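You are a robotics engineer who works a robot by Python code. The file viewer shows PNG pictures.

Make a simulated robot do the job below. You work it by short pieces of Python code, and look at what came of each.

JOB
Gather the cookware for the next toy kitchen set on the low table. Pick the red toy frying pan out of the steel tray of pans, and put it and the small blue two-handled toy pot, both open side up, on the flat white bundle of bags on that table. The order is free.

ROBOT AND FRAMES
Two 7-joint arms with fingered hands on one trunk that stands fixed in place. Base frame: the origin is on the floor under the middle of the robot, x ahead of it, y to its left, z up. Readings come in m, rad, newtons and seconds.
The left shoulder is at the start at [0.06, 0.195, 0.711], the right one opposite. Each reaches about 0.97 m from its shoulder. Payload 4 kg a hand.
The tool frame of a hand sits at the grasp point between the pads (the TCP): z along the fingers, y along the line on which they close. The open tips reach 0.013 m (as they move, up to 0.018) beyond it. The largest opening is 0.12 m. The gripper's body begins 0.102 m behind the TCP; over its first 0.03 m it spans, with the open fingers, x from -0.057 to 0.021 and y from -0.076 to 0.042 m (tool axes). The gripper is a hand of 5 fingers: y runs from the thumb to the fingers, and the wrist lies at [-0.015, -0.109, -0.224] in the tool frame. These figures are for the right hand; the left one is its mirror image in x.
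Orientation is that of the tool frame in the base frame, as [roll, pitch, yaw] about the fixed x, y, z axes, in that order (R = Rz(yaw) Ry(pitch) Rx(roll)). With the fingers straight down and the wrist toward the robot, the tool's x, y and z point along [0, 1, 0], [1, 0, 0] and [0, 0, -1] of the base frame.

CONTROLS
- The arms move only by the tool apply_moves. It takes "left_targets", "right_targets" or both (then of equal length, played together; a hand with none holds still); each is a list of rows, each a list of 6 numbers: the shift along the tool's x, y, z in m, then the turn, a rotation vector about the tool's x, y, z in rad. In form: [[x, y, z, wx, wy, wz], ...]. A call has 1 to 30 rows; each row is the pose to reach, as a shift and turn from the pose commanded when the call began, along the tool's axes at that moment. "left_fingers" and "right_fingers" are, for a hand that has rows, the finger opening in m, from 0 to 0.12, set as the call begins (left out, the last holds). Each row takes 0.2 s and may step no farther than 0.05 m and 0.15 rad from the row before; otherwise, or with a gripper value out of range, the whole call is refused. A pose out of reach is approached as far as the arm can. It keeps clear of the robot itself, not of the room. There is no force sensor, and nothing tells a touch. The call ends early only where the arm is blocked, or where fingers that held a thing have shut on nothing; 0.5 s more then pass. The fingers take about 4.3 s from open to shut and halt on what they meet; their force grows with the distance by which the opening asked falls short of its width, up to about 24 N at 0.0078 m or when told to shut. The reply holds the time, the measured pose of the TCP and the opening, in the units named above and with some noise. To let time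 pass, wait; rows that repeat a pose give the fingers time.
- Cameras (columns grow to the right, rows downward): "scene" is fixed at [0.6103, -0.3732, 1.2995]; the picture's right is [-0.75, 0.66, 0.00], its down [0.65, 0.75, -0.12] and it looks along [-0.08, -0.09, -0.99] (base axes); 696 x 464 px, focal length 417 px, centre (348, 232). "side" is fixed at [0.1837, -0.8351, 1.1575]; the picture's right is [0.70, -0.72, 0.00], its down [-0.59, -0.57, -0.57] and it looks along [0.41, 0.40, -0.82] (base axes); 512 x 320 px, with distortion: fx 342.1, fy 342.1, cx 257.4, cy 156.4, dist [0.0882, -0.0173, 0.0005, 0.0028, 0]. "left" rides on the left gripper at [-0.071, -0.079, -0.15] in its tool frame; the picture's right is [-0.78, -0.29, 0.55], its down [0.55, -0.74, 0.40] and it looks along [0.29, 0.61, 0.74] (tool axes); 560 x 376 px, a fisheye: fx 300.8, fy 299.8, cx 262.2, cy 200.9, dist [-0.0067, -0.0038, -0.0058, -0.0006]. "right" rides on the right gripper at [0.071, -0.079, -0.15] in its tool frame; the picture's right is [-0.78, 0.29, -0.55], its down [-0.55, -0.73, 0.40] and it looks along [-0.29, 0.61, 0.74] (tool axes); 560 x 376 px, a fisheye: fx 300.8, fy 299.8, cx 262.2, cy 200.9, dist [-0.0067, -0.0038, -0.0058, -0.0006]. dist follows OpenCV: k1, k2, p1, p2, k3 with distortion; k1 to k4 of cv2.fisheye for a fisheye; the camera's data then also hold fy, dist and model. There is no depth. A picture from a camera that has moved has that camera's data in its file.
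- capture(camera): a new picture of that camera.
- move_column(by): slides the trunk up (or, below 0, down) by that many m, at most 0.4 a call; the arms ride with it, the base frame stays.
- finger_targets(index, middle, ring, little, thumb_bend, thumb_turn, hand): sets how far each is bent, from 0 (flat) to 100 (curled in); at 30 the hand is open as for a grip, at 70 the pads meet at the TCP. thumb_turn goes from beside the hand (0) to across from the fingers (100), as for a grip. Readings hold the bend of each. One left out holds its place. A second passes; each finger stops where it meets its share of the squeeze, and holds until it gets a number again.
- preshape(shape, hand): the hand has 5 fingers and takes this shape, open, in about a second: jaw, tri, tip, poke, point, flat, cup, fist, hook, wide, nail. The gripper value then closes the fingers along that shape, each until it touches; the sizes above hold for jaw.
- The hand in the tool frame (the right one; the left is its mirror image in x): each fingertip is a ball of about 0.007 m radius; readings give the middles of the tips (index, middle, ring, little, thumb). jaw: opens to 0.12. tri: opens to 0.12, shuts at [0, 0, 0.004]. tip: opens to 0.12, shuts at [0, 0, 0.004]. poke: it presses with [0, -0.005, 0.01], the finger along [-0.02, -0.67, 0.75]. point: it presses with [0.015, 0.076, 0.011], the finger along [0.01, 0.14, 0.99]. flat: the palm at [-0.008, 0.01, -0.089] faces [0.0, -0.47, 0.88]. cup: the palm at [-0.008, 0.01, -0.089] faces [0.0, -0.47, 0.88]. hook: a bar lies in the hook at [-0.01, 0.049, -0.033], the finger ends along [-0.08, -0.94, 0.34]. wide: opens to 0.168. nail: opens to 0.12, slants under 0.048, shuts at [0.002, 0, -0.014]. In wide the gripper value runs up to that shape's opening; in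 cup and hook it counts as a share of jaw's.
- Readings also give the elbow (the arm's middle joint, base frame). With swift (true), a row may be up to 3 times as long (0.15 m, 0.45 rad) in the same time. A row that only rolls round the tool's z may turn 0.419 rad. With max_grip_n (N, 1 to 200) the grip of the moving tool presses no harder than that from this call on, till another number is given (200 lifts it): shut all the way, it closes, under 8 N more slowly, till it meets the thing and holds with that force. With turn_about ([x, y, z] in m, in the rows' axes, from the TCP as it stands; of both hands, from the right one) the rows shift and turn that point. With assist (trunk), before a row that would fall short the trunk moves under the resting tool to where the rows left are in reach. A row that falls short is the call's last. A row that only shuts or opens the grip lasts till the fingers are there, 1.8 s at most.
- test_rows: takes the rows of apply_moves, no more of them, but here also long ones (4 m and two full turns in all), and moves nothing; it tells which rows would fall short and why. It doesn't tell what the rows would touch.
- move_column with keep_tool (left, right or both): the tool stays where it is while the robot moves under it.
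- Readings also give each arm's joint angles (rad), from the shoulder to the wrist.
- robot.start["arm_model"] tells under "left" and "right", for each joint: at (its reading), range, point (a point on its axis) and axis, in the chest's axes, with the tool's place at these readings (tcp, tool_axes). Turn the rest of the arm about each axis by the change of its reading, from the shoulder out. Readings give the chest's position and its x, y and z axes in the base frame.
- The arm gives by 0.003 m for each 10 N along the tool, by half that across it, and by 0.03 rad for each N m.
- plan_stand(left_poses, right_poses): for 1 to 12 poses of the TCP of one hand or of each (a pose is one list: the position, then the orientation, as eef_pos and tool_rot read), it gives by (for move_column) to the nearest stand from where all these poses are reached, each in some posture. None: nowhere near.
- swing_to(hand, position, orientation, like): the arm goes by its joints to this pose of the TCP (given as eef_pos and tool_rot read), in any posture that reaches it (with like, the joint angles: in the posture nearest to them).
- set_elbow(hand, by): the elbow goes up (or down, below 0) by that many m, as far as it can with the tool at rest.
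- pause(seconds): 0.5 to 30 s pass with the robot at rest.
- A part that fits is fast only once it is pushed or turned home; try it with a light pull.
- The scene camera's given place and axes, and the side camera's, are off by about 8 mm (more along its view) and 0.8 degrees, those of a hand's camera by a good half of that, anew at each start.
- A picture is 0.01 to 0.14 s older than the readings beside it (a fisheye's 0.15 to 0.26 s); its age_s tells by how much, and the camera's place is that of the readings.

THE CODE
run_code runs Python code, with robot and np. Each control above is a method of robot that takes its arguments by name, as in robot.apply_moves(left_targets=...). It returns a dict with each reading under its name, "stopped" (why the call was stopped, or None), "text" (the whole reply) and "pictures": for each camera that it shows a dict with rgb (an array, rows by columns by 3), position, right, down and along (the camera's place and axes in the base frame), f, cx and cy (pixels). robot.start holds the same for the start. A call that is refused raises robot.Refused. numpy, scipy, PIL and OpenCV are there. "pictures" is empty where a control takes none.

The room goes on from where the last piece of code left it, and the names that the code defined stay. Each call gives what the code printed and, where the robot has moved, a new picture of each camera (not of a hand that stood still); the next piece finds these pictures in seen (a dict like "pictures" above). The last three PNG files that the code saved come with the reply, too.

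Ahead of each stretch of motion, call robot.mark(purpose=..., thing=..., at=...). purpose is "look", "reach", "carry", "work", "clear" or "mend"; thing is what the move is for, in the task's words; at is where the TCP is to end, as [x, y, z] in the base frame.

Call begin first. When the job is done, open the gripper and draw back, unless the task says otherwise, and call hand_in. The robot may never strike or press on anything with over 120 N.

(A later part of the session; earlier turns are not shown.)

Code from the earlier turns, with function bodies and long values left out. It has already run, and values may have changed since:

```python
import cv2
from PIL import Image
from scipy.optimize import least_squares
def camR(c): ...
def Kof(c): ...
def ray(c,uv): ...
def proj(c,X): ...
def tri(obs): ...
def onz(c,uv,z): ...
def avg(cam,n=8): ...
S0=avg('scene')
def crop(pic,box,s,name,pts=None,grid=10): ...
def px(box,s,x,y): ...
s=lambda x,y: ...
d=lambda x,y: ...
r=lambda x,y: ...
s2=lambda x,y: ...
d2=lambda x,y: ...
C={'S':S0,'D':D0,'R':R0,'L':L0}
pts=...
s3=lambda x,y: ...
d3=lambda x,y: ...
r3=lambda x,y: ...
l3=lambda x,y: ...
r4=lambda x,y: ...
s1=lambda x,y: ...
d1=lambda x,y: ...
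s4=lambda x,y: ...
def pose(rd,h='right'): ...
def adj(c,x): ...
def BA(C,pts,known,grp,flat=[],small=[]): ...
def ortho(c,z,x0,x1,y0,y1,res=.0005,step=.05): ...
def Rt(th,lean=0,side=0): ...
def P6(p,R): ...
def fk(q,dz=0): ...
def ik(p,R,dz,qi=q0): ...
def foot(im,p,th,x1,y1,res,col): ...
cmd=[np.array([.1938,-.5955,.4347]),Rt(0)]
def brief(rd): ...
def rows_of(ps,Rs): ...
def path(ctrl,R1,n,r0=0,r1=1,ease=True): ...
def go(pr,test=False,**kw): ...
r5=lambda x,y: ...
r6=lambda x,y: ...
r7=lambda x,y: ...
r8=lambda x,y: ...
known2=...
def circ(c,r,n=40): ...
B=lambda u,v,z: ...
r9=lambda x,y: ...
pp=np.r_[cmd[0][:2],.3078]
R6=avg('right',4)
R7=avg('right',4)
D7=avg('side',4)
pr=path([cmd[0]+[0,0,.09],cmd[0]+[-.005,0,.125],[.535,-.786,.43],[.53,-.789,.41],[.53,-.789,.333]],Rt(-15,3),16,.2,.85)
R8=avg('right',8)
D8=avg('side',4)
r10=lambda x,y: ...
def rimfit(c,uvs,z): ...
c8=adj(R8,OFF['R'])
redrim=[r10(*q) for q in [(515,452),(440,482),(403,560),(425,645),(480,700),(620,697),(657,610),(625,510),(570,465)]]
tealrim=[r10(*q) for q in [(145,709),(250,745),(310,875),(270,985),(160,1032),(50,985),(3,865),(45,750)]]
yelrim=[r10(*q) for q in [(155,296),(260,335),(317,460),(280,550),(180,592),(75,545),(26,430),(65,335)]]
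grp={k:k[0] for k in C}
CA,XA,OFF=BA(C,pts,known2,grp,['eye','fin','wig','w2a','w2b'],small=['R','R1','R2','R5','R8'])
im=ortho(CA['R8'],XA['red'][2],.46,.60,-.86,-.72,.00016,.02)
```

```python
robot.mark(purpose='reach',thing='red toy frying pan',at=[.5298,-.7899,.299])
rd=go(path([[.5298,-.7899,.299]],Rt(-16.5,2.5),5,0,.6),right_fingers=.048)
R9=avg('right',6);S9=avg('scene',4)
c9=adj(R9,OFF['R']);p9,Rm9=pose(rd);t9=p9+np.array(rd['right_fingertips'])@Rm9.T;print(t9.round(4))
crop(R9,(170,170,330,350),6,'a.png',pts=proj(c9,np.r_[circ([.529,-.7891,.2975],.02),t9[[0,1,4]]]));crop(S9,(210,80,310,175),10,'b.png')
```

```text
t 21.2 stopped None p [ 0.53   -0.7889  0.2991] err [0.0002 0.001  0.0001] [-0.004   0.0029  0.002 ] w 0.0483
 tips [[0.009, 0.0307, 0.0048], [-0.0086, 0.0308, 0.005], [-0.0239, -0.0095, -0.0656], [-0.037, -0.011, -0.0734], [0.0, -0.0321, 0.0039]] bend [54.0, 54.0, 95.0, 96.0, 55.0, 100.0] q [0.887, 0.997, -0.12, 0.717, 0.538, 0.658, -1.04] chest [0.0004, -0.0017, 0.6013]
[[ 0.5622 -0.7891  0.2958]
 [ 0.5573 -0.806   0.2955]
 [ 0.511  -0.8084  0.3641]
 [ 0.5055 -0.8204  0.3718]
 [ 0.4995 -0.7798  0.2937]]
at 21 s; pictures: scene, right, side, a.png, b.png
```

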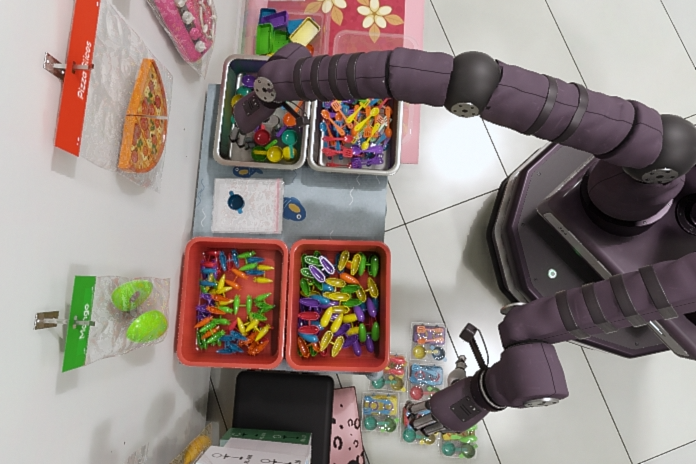

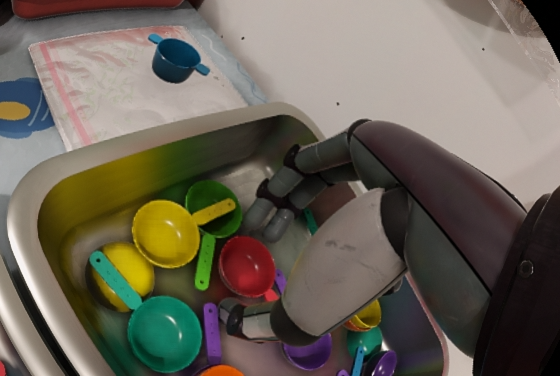

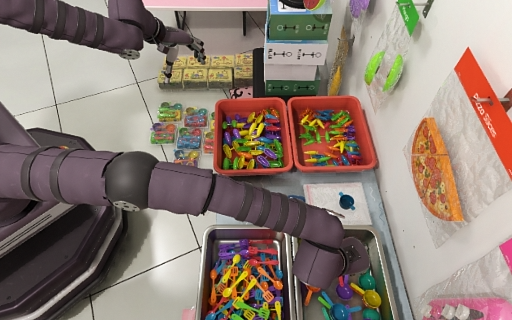

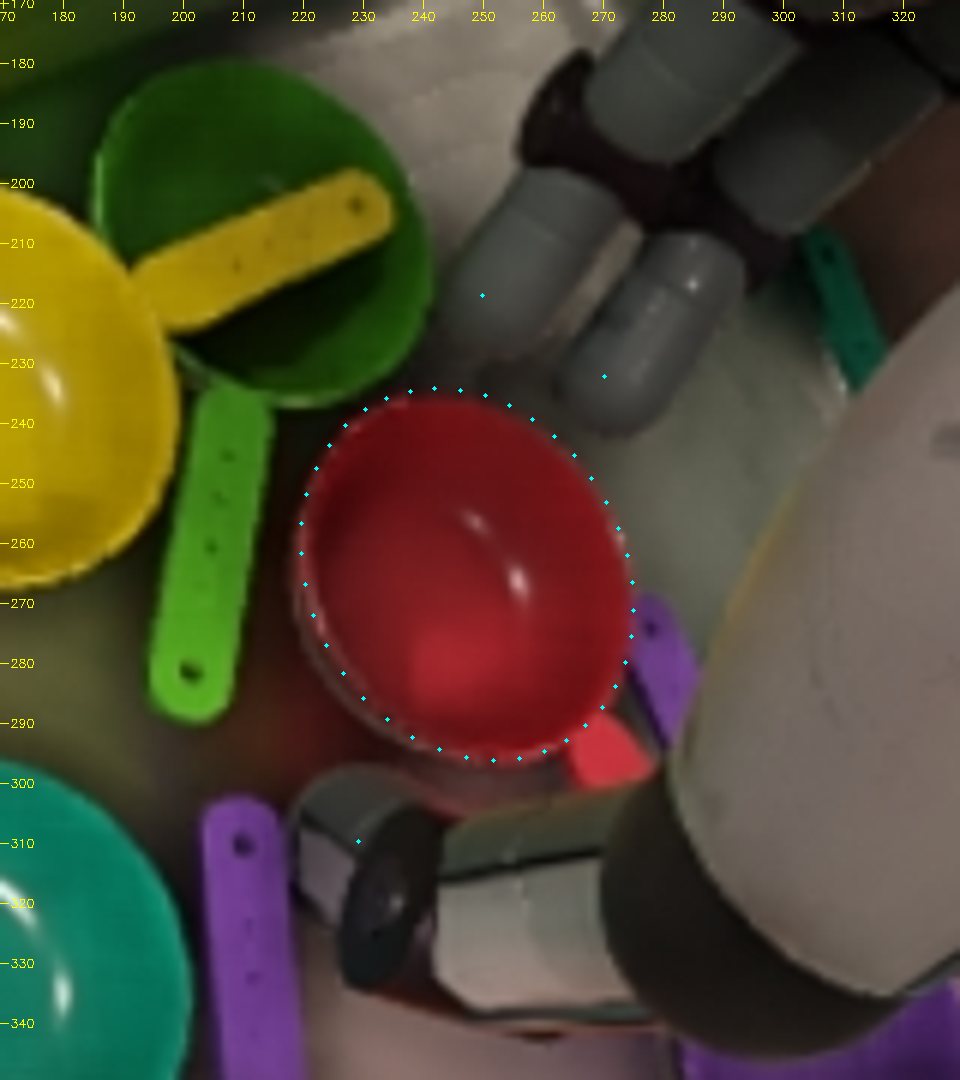

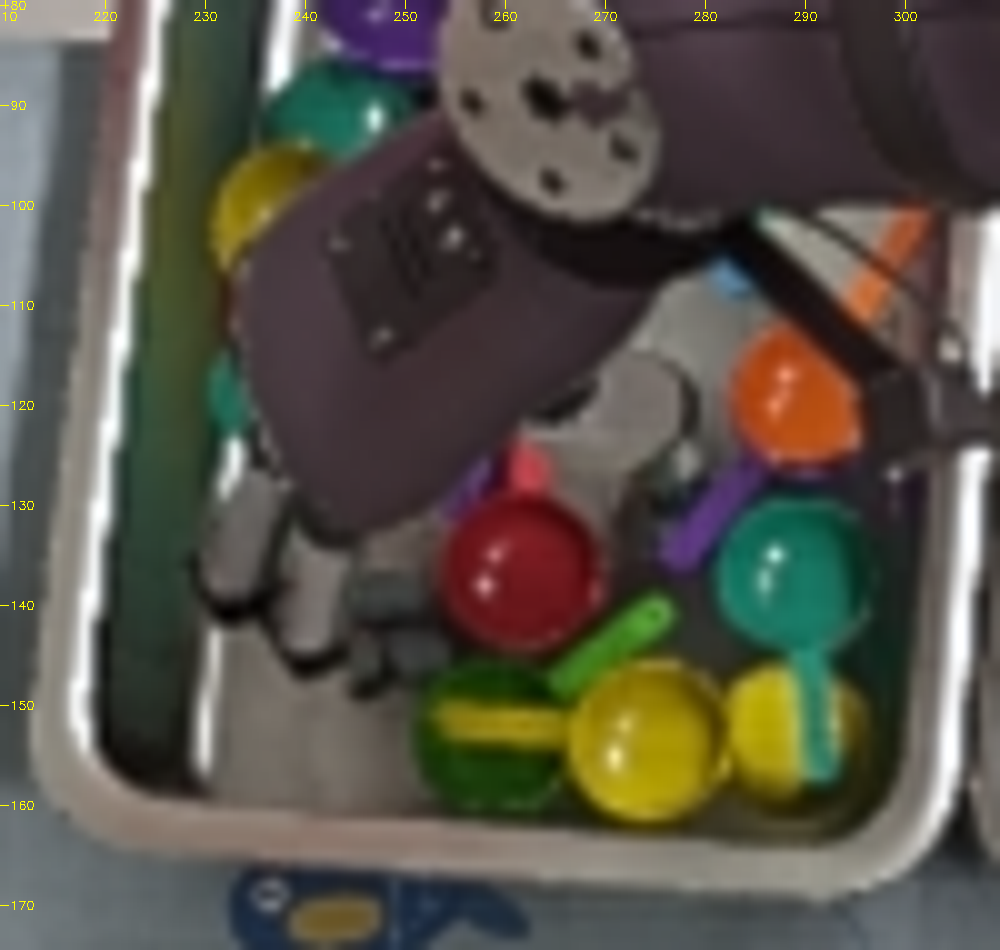

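```python
rd=go(([cmd[0]+[0,-.0005,-.001]],[cmd[1]]),right_fingers=0.,max_grip_n=4)
R10=avg('right',6);S10=avg('scene',4)
c9=adj(R10,OFF['R']);p9,Rm9=pose(rd);t9=p9+np.array(rd['right_fingertips'])@Rm9.T;print(t9.round(4))
crop(R10,(170,170,330,350),6,'a.png',pts=proj(c9,np.r_[circ([.529,-.7891,.2975],.02),t9[[0,1,4]]]));crop(S10,(210,80,310,175),10,'b.png')
```

```text
t 22.0 stopped None p [ 0.529  -0.7901  0.2966] err [-0.0008  0.0003 -0.0014] [-0.004   0.0029  0.002 ] w 0.0347
 tips [[0.0089, 0.0237, 0.0055], [-0.0083, 0.0222, 0.0045], [-0.0239, -0.0095, -0.0656], [-0.037, -0.011, -0.0734], [0.0012, -0.0264, 0.0041]] bend [59.0, 60.0, 95.0, 96.0, 57.0, 100.0] q [0.89, 1.0, -0.119, 0.714, 0.538, 0.66, -1.042] chest [0.0003, -0.0016, 0.6013]
[[ 0.5545 -0.7884  0.2923]
 [ 0.5481 -0.8044  0.2931]
 [ 0.51   -0.8096  0.3616]
 [ 0.5045 -0.8216  0.3693]
 [ 0.5043 -0.7815  0.2913]]
at 22 s; pictures: scene, right, side, a.png, b.png
```

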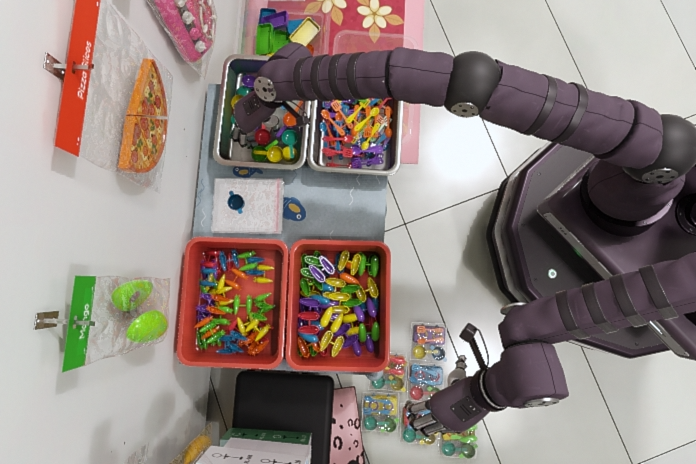

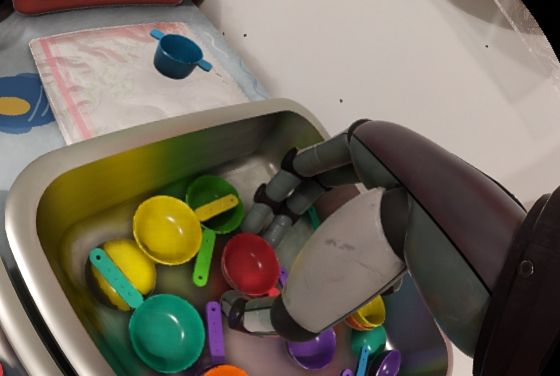

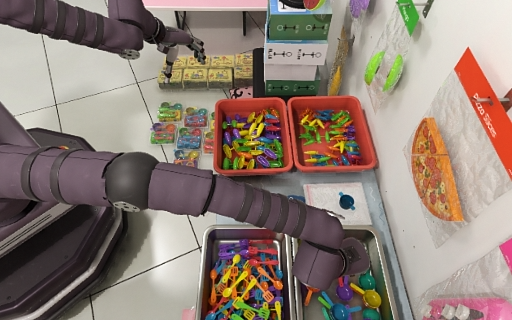

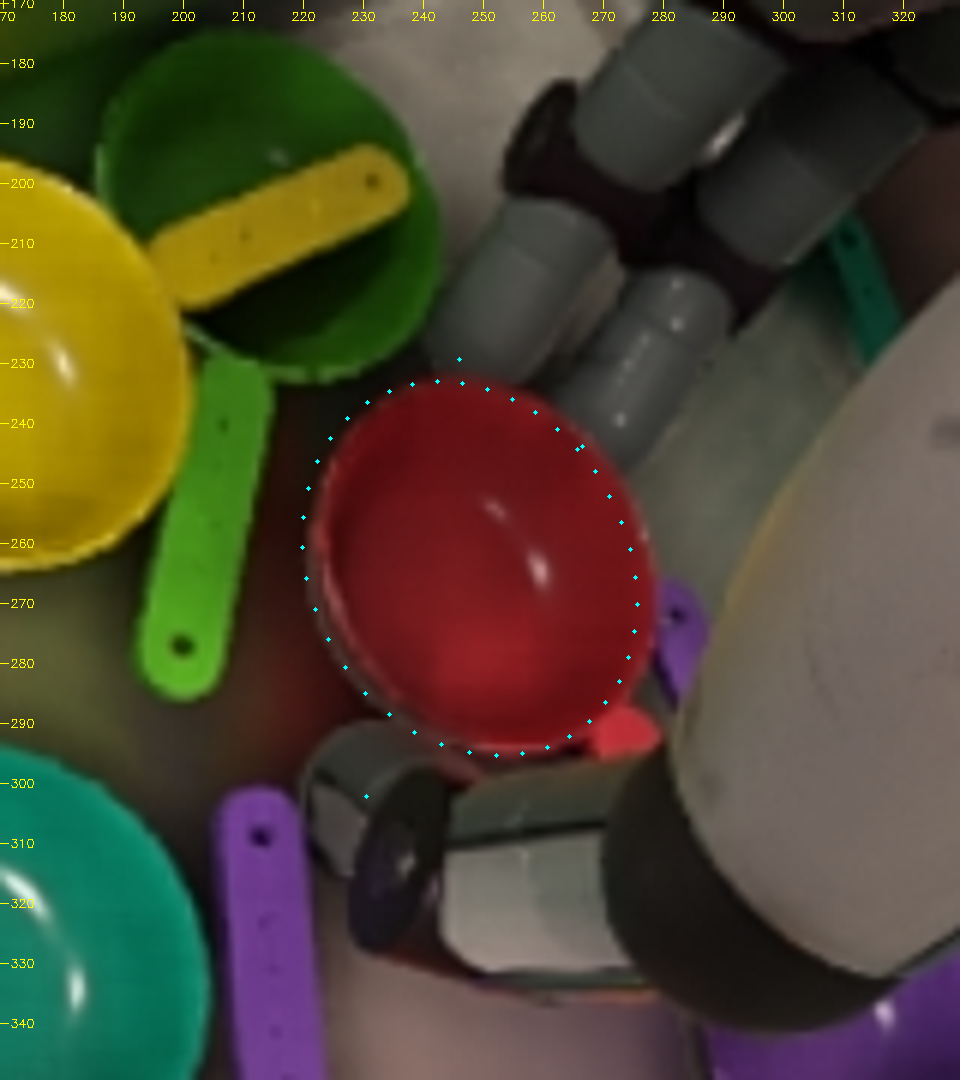

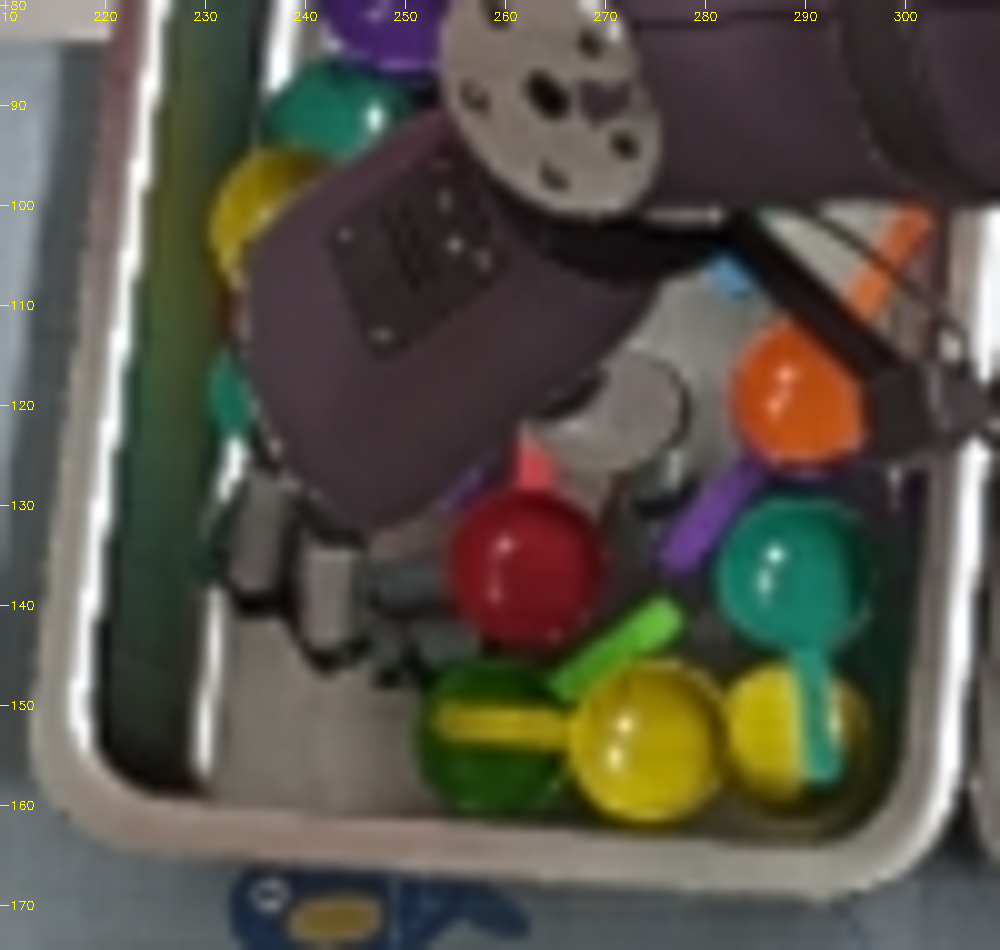

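```python
pq=B(-.042,.012,.305)
robot.mark(purpose='carry',thing='red toy frying pan',at=pq.tolist())
rd=go(path([cmd[0]+[0,0,.06]],cmd[1],6))
R11=avg('right',6);S11=avg('scene',4);D11=avg('side',4)
crop(R11,(170,170,330,350),6,'a.png');crop(S11,(210,80,310,175),10,'b.png')
```

```text
t 23.7 stopped None p [ 0.5287 -0.7912  0.3561] err [-0.0011 -0.0008 -0.0019] [-0.004   0.0029  0.002 ] w 0.0304
 tips [[0.009, 0.0208, 0.0037], [-0.0072, 0.0209, 0.0051], [-0.0238, -0.0085, -0.0732], [-0.0371, -0.009, -0.079], [-0.0003, -0.0245, 0.0044]] bend [61.0, 60.0, 99.0, 100.0, 59.0, 100.0] q [0.853, 0.89, -0.147, 0.77, 0.511, 0.707, -0.99] chest [0.0004, -0.0017, 0.6013]
at 24 s; pictures: scene, right, side, a.png, b.png
```

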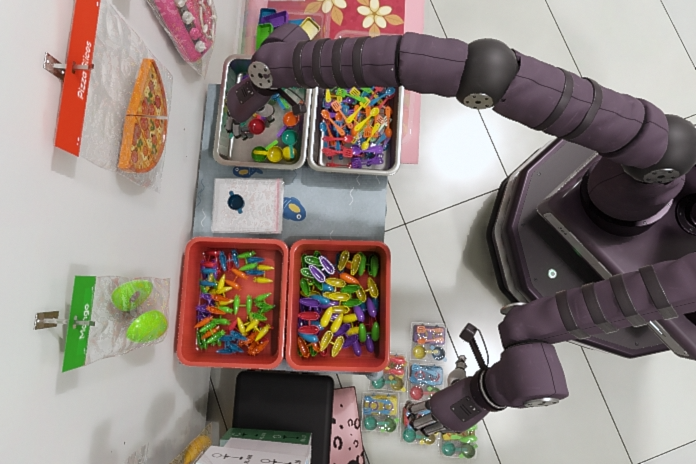

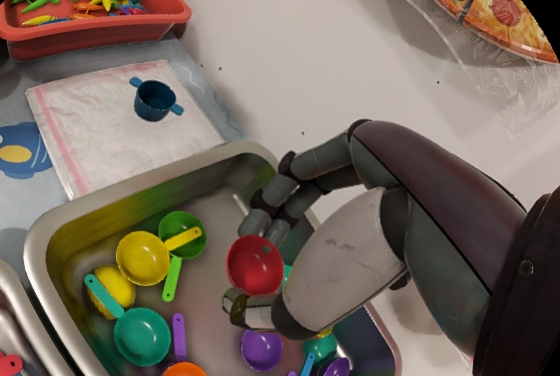

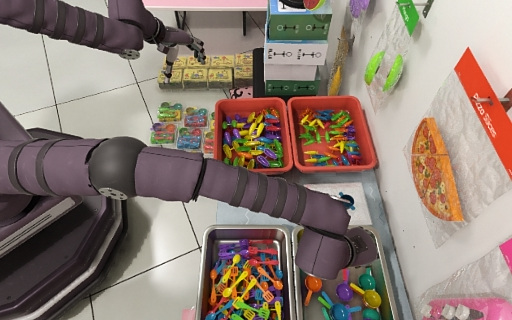

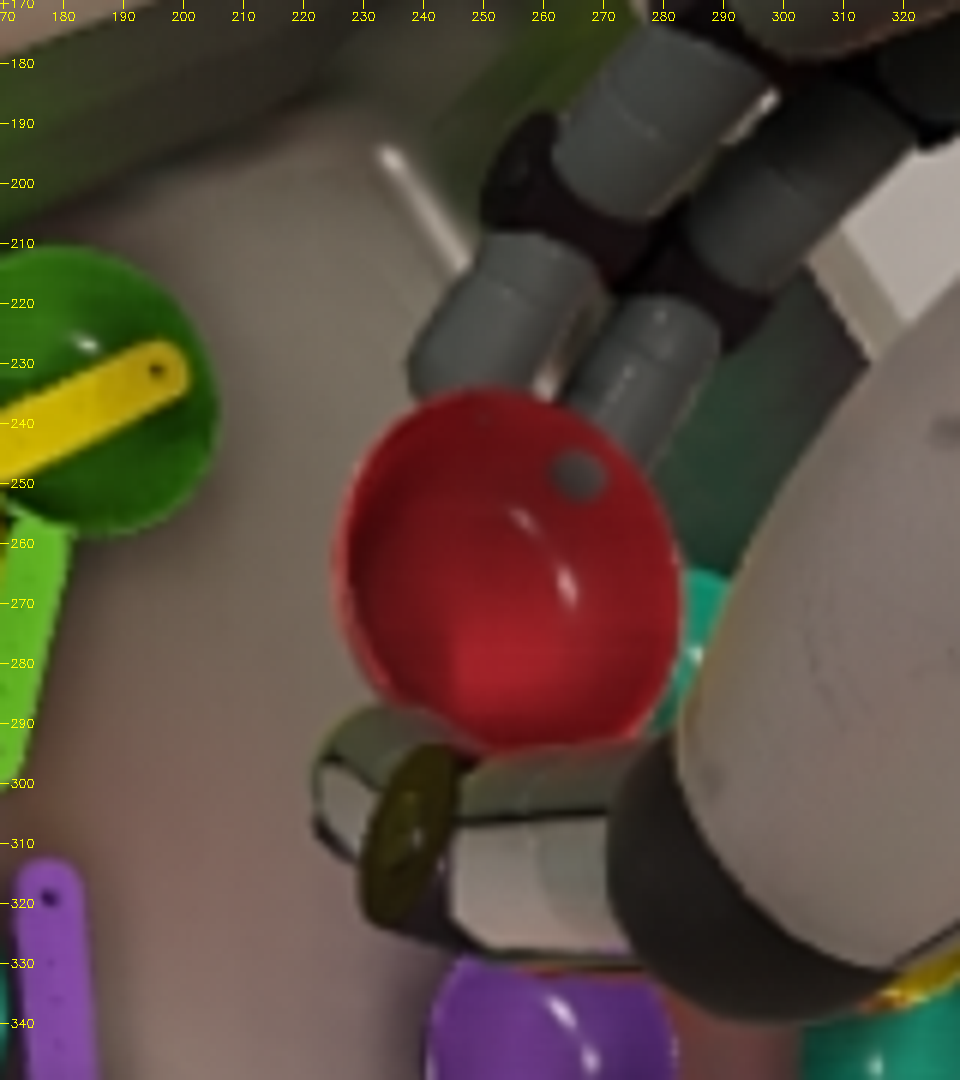

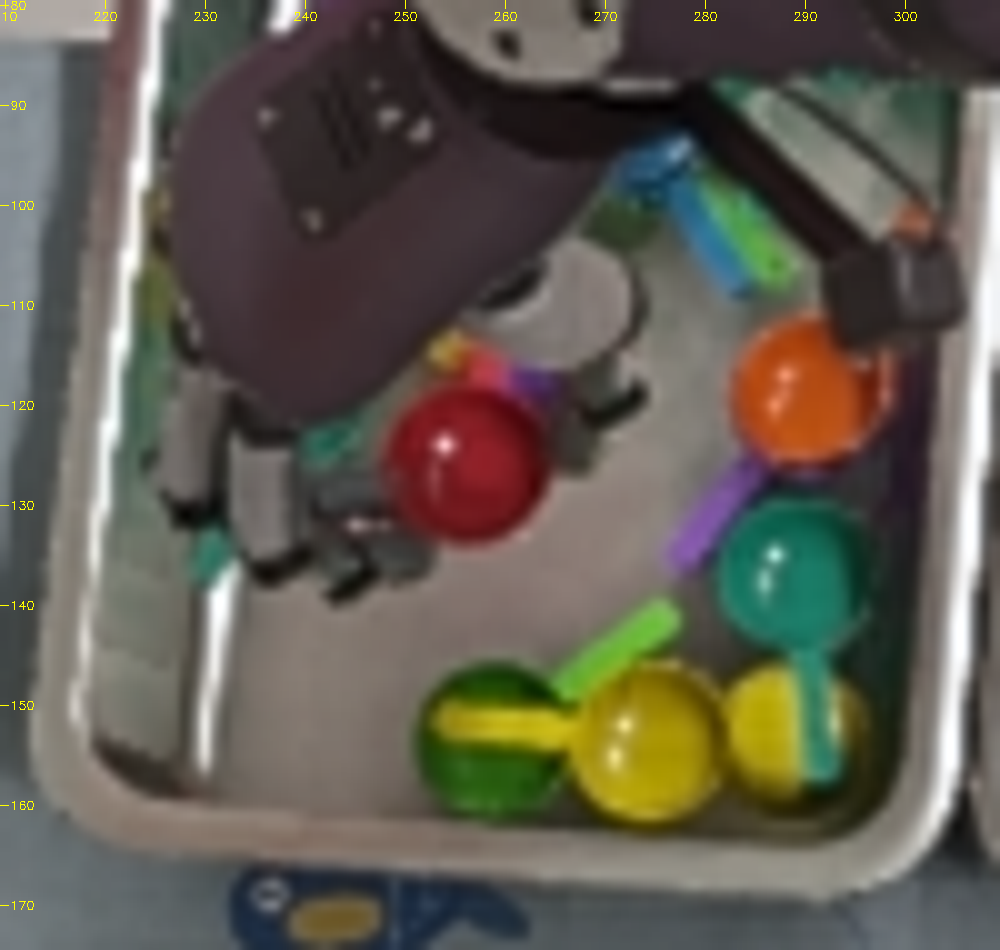

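```python
pq=B(-.046,.013,.303)
robot.mark(purpose='carry',thing='red toy frying pan',at=pq.tolist())
pr=path([cmd[0]+[0,0,.06],B(-.046,.0,.43),B(-.046,.013,.39),B(-.046,.013,.328)],Rt(4,2.5),13,.1,.85)
print(pr[0].round(3));go(pr,True)
rd=go(pr)
R12=avg('right',6);S12=avg('scene',6);D12=avg('side',6)
crop(R12,(170,170,330,350),6,'a.png');crop(S12,(210,160,310,245),11,'b.png');crop(D12,(280,160,390,240),10,'c.png')
```

```text
[[ 0.531 -0.789  0.366]
 [ 0.535 -0.784  0.378]
 [ 0.543 -0.772  0.39 ]
 [ 0.556 -0.756  0.399]
 [ 0.571 -0.737  0.405]
 [ 0.587 -0.716  0.408]
 [ 0.603 -0.695  0.406]
 [ 0.619 -0.675  0.4  ]
 [ 0.632 -0.658  0.387]
 [ 0.639 -0.648  0.368]
 [ 0.642 -0.645  0.35 ]
 [ 0.643 -0.644  0.336]
 [ 0.643 -0.644  0.328]]
every row is in reach
right fingertips at the last pose, as now bent (base frame): [[0.663, -0.634, 0.325], [0.664, -0.651, 0.324], [0.632, -0.669, 0.4], [0.633, -0.682, 0.406], [0.618, -0.646, 0.323]]
t 26.9 stopped None p [ 0.6426 -0.6451  0.3262] err [-0.0002 -0.001  -0.0018] [-0.002  -0.0008 -0.0044] w 0.0304
 tips [[0.009, 0.0208, 0.0037], [-0.0072, 0.0209, 0.0051], [-0.0238, -0.0085, -0.0732], [-0.0371, -0.009, -0.079], [-0.0003, -0.0245, 0.0044]] bend [61.0, 60.0, 99.0, 100.0, 59.0, 100.0] q [0.654, 0.941, -0.087, 0.85, 0.482, 0.693, -1.15] chest [0.0006, -0.0015, 0.6018]
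at 27 s; pictures: scene, right, side, a.png, b.png, c.png
```

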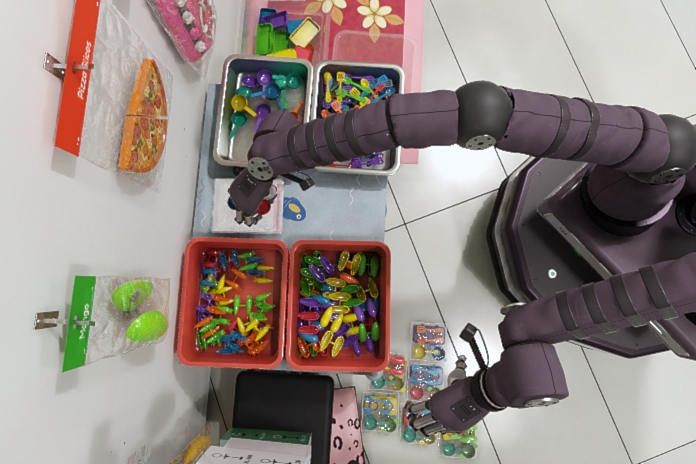

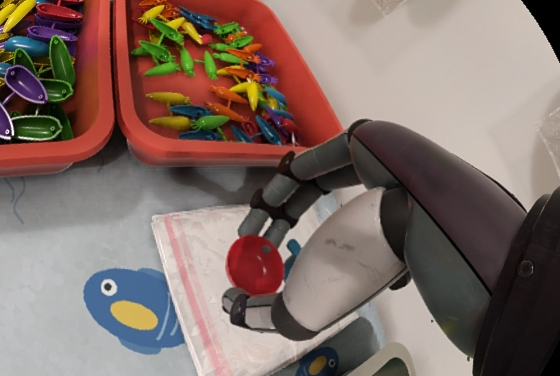

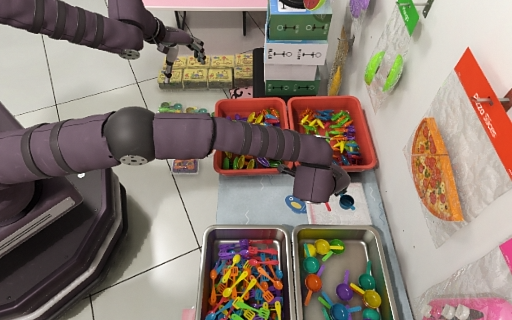

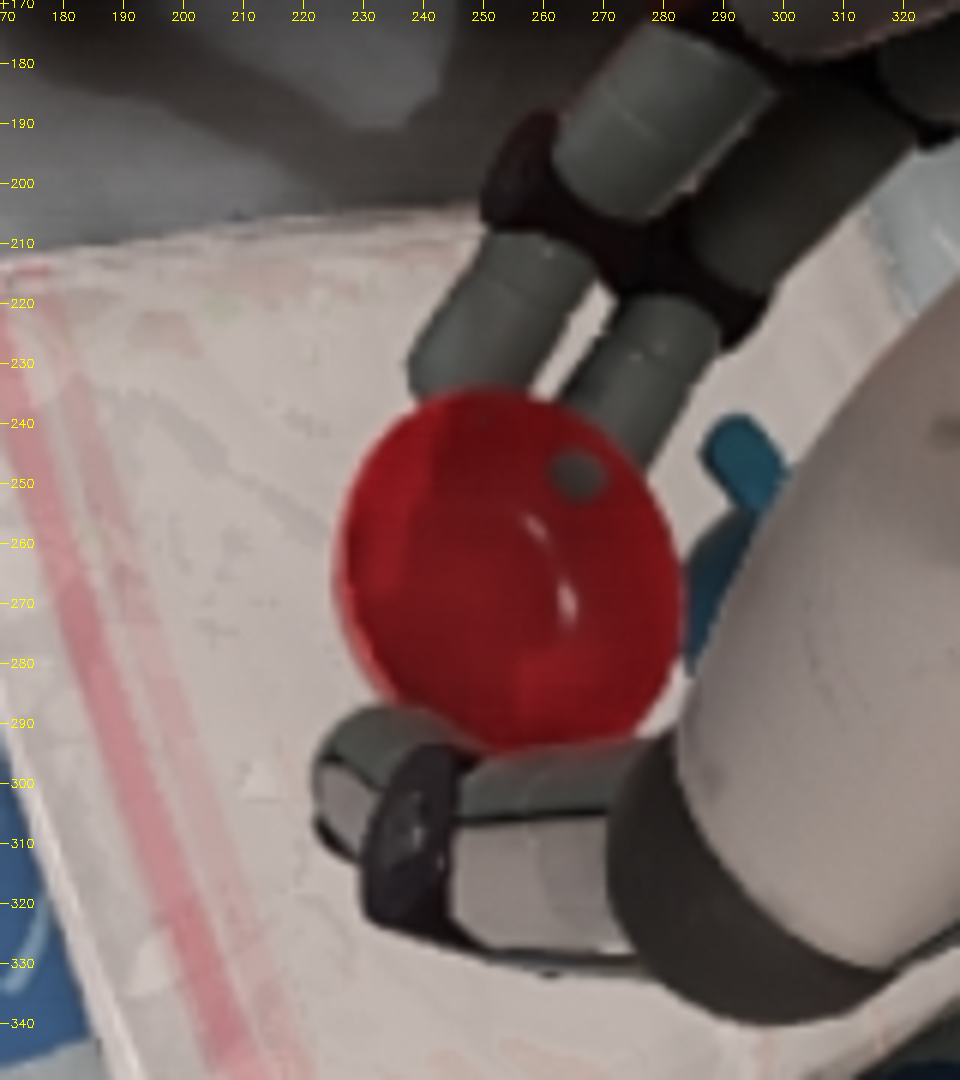

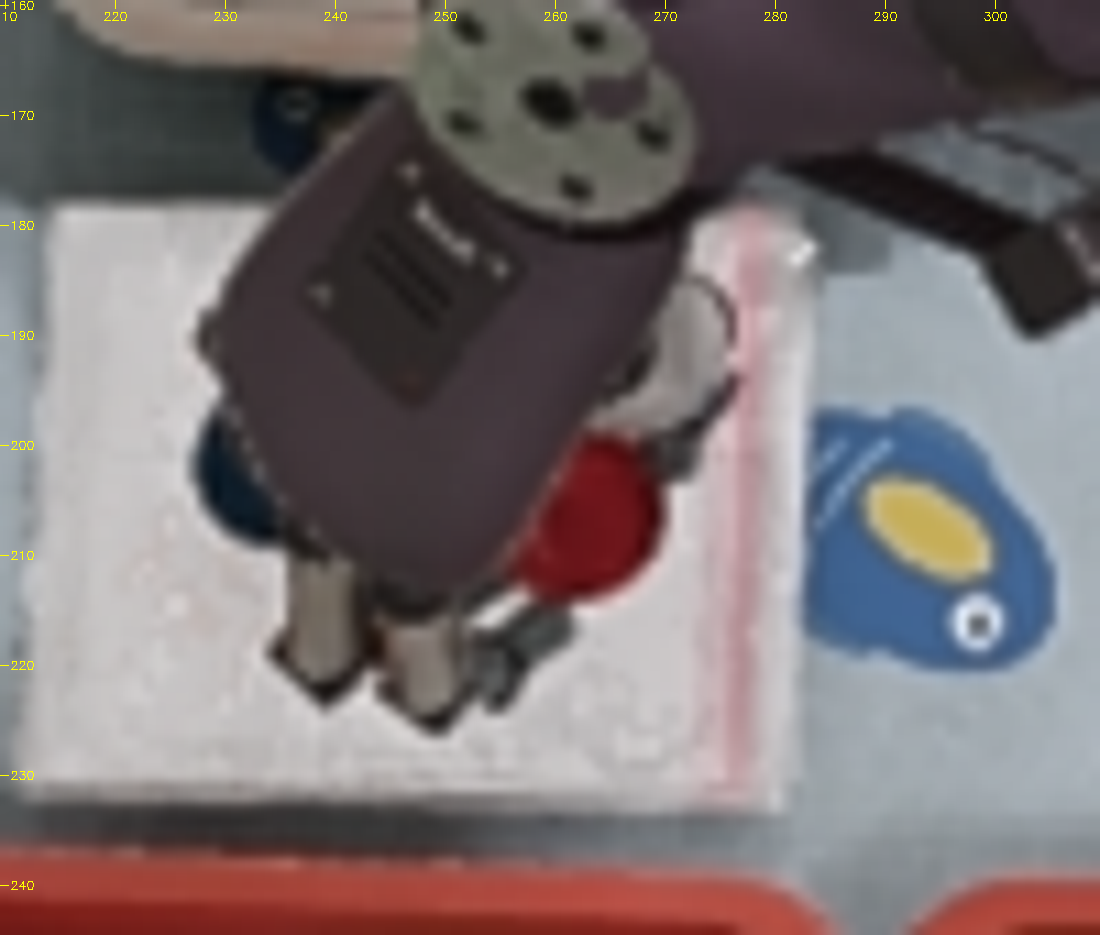

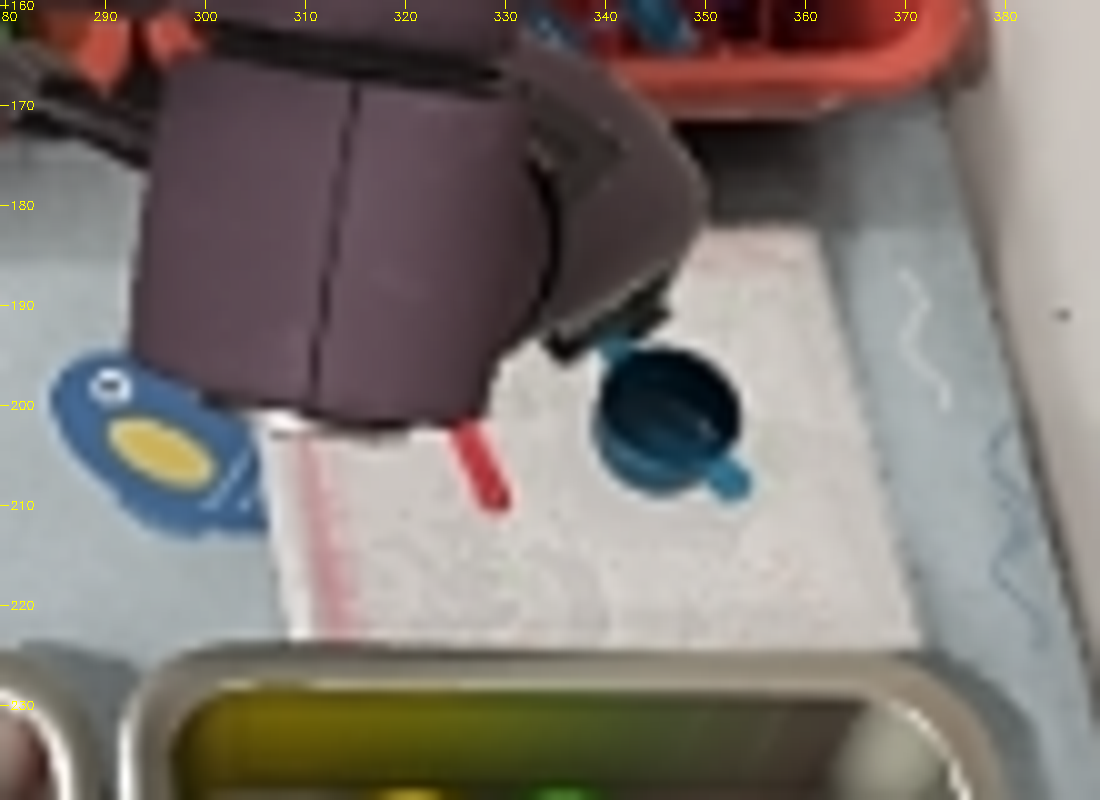

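```python
r11=lambda x,y:px((170,170),6,x,y)
def fit3(c,uvs,p,extra=None):
    rays=[ray(c,u) for u in uvs]
    def f(x):
        n=np.array([x[3],x[4],1.]);n/=np.linalg.norm(n)
        res=[(np.linalg.norm(o+d*((x[:3]-o)@n)/(d@n)-x[:3])-.02)/.0002 for o,d in rays]
        if extra: res+=list((proj(extra[0],x[:3])[0]-extra[1])/.4)
        return res
    so=least_squares(f,[*p,0,0],x_scale=[.001]*3+[.03]*2);return so.x,np.abs(so.fun).max()
rim12=[r11(*q) for q in [(485,385),(405,412),(350,480),(333,570),(355,648),(640,733),(686,610),(655,483),(580,410)]]
p12,Rm12=pose(rd)
x,e=fit3(adj(R12,OFF['R']),rim12,p12,(CA['S'],px((210,160),11,572,517)));print(x.round(4),e,(x[:3]-p12).round(4))
rim9=[r11(*q) for q in [(435,389),(345,425),(302,520),(312,620),(385,722),(495,763),(600,712),(634,600),(592,478),(510,406)]]
print(fit3(adj(R9,OFF['R']),rim9,[.53,-.79,.297],(CA['S'],pts['red']['S'])))
o,dd=ray(CA['D'],px((280,160),10,496,503));T=np.linspace(.8,1.2,4001);Q=o+T[:,None]*dd
i=np.argsort(np.abs(np.linalg.norm(Q-x[:3],axis=1)-.054))[:4];print(Q[i].round(4))
print('eye',tri([(adj(R12,OFF['R']),np.array([108.5,287.])),(CA['R'],pts['eye']['R']),(CA['S'],pts['eye']['S'])]))
```

```text
[ 0.6406 -0.6459  0.3336 -0.1005  0.0414] 1.4765388470621559 [-0.002  -0.0008  0.0074]
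(array([ 0.5287392 , -0.78892002,  0.29770403, -0.01050768,  0.00478363]), np.float64(0.8933400461999952))
[[ 0.6121 -0.6918  0.3339]
 [ 0.6306 -0.6856  0.2984]
 [ 0.6306 -0.6856  0.2983]
 [ 0.6122 -0.6918  0.3338]]
eye (array([ 0.59238662, -0.58162069,  0.28151422]), [array([-1.6,  0.9]), array([0.2, 0. ]), array([-0.3,  0.2])])
at 27 s; pictures: none, as the robot has not moved
```

```python
pq=B(-.045,.013,.303)
robot.mark(purpose='carry',thing='red toy frying pan',at=pq.tolist())
rd=go(path([pq],Rt(4,0),4))
R13=avg('right',3)
robot.mark(purpose='clear',thing='red toy frying pan',at=pq.tolist())
rd=go(([cmd[0]],[cmd[1]]),right_fingers=.052)
R14=avg('right',6);S14=avg('scene',4);D14=avg('side',4)
crop(R13,(170,170,330,350),5,'a.png');crop(R14,(170,170,330,350),5,'b.png');crop(D14,(280,160,390,240),10,'c.png')
```

```text
t 28.2 stopped None p [ 0.6439 -0.6434  0.3024] err [ 0.0003  0.0014 -0.0006] [-0.0006 -0.001  -0.0014] w 0.0304
 tips [[0.009, 0.0208, 0.0037], [-0.0072, 0.0209, 0.0051], [-0.0238, -0.0085, -0.0732], [-0.0371, -0.009, -0.079], [-0.0003, -0.0245, 0.0044]] bend [61.0, 60.0, 99.0, 100.0, 59.0, 100.0] q [0.646, 1.009, -0.108, 0.787, 0.443, 0.709, -1.108] chest [0.0006, -0.0015, 0.6018]
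t 29.6 stopped None p [ 0.644  -0.6434  0.3024] err [ 0.0004  0.0014 -0.0006] [-0.0026 -0.003  -0.0014] w 0.0526
 tips [[0.0087, 0.0332, 0.005], [-0.0082, 0.0342, 0.0059], [-0.0244, -0.01, -0.0662], [-0.0367, -0.0112, -0.0739], [0.0, -0.0337, 0.0043]] bend [52.0, 52.0, 95.0, 96.0, 52.0, 100.0] q [0.646, 1.009, -0.108, 0.787, 0.443, 0.709, -1.108] chest [0.0006, -0.0015, 0.6018]
at 30 s; pictures: scene, right, side, a.png, b.png, c.png
```

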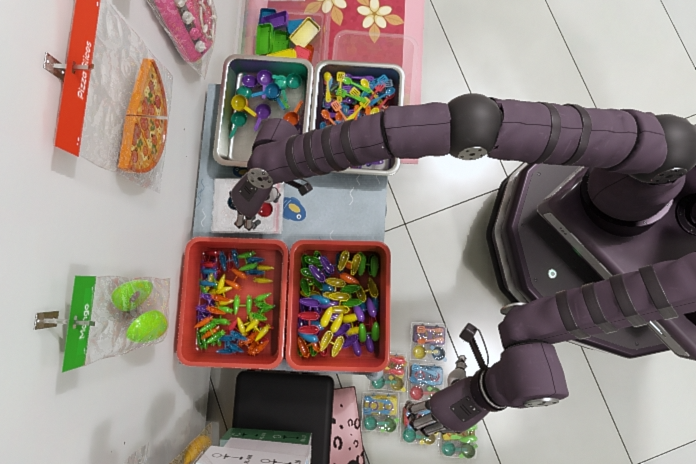

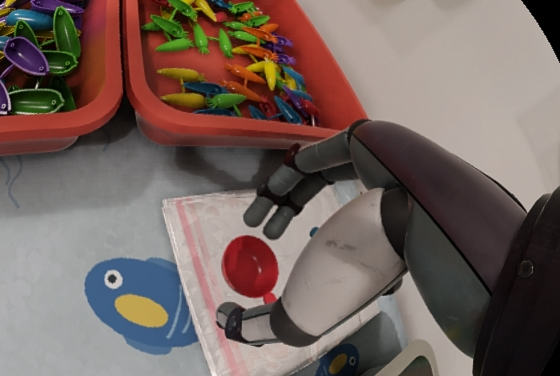

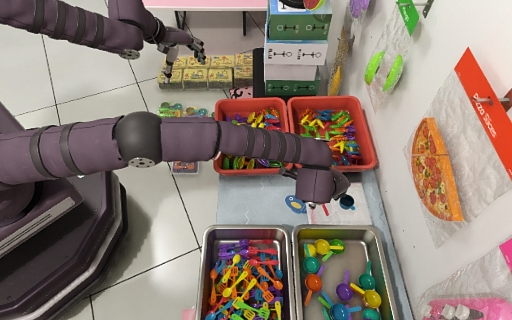

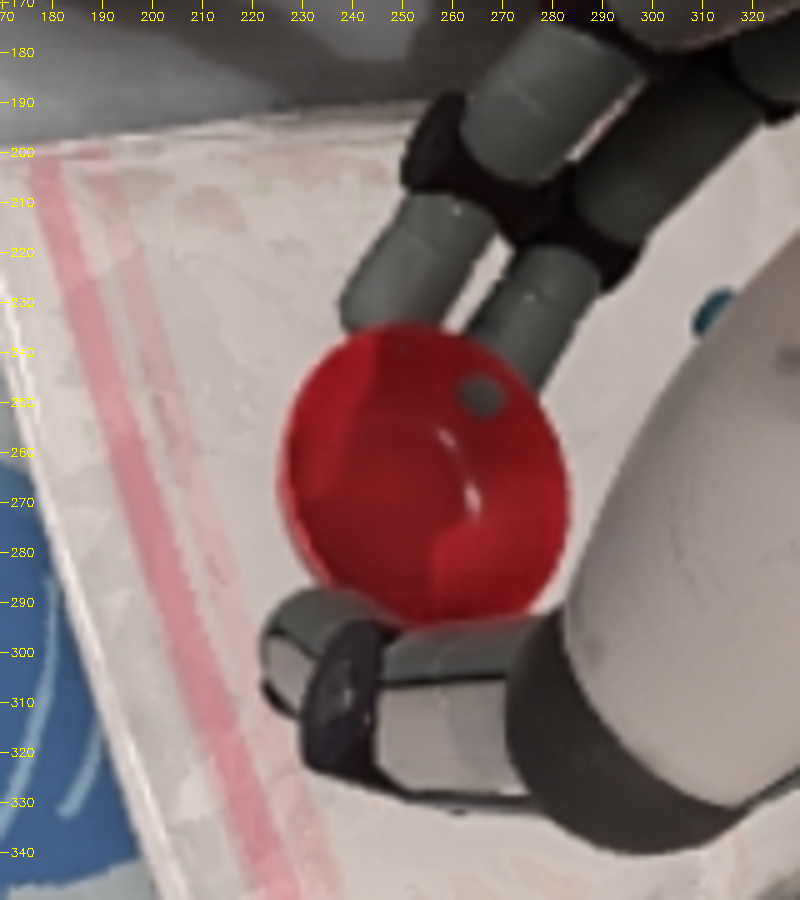

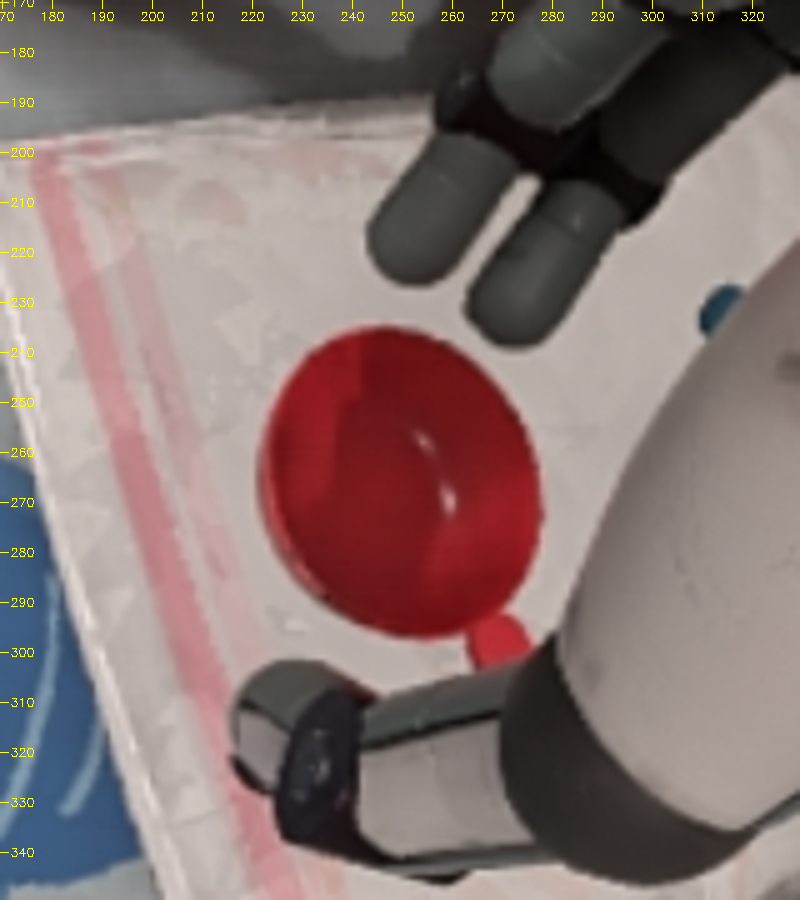

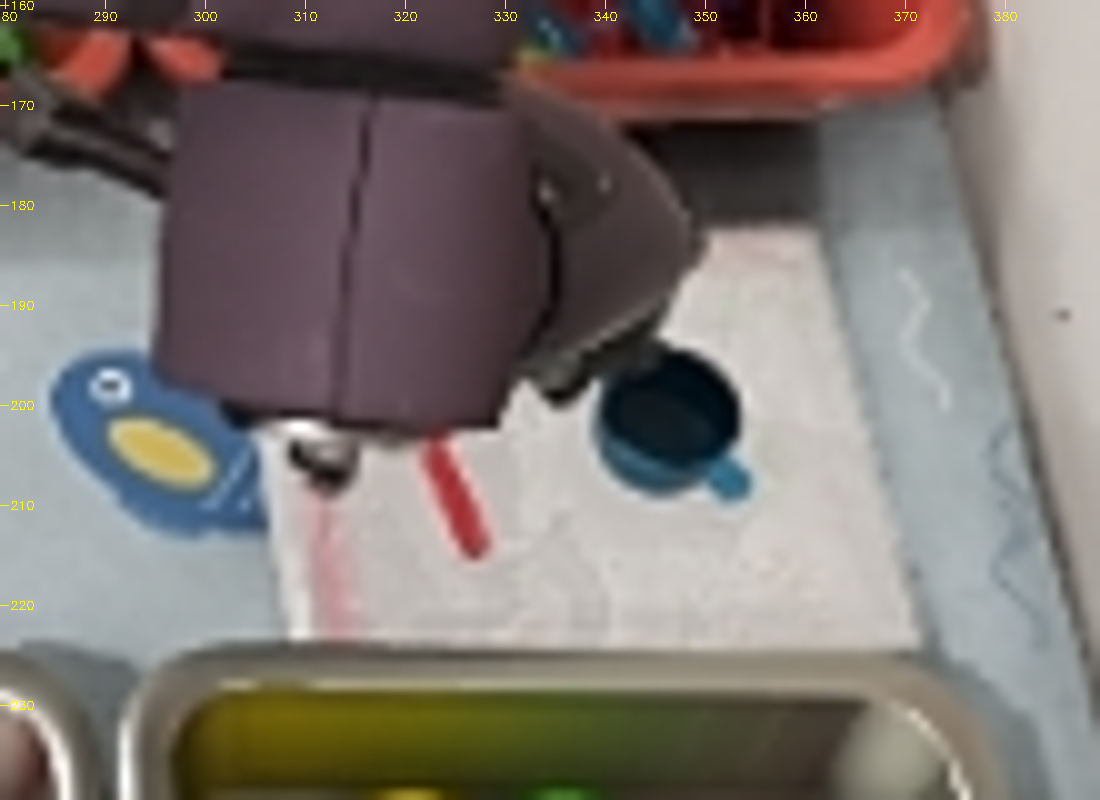

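```python
pe=[.50,-.56,.47]
robot.mark(purpose='clear',thing='red toy frying pan',at=pe)
rd=go(path([cmd[0]+[0,0,.10],cmd[0]+[-.01,.005,.15],pe],Rt(0,0),11))
SF=avg('scene',8);DF=avg('side',8);RF=avg('right',4)
crop(SF,(200,50,320,245),5,'a.png');crop(S0,(200,50,320,245),5,'b.png')
Image.fromarray(np.hstack([np.array(Image.open('b.png')),np.array(Image.open('a.png'))])).save('a.png')
crop(DF,(280,160,390,240),10,'b.png')
Image.fromarray(np.clip(np.abs(SF['rgb'].astype(int)-S0['rgb'])*3,0,255).astype(np.uint8)).resize((1392,928)).save('c.png')
```

```text
t 32.4 stopped None p [ 0.5007 -0.5614  0.4697] err [ 0.0007 -0.0014 -0.0003] [-0.0026  0.003   0.0018] w 0.0526
 tips [[0.0087, 0.0332, 0.005], [-0.0082, 0.0342, 0.0059], [-0.0244, -0.01, -0.0662], [-0.0366, -0.0109, -0.0734], [0.0, -0.0337, 0.0043]] bend [52.0, 52.0, 95.0, 96.0, 52.0, 100.0] q [0.447, 0.267, -0.243, 1.676, 0.436, 0.534, -1.075] chest [0.0003, -0.0014, 0.6017]
at 32 s; pictures: scene, right, side, a.png, b.png, c.png
```

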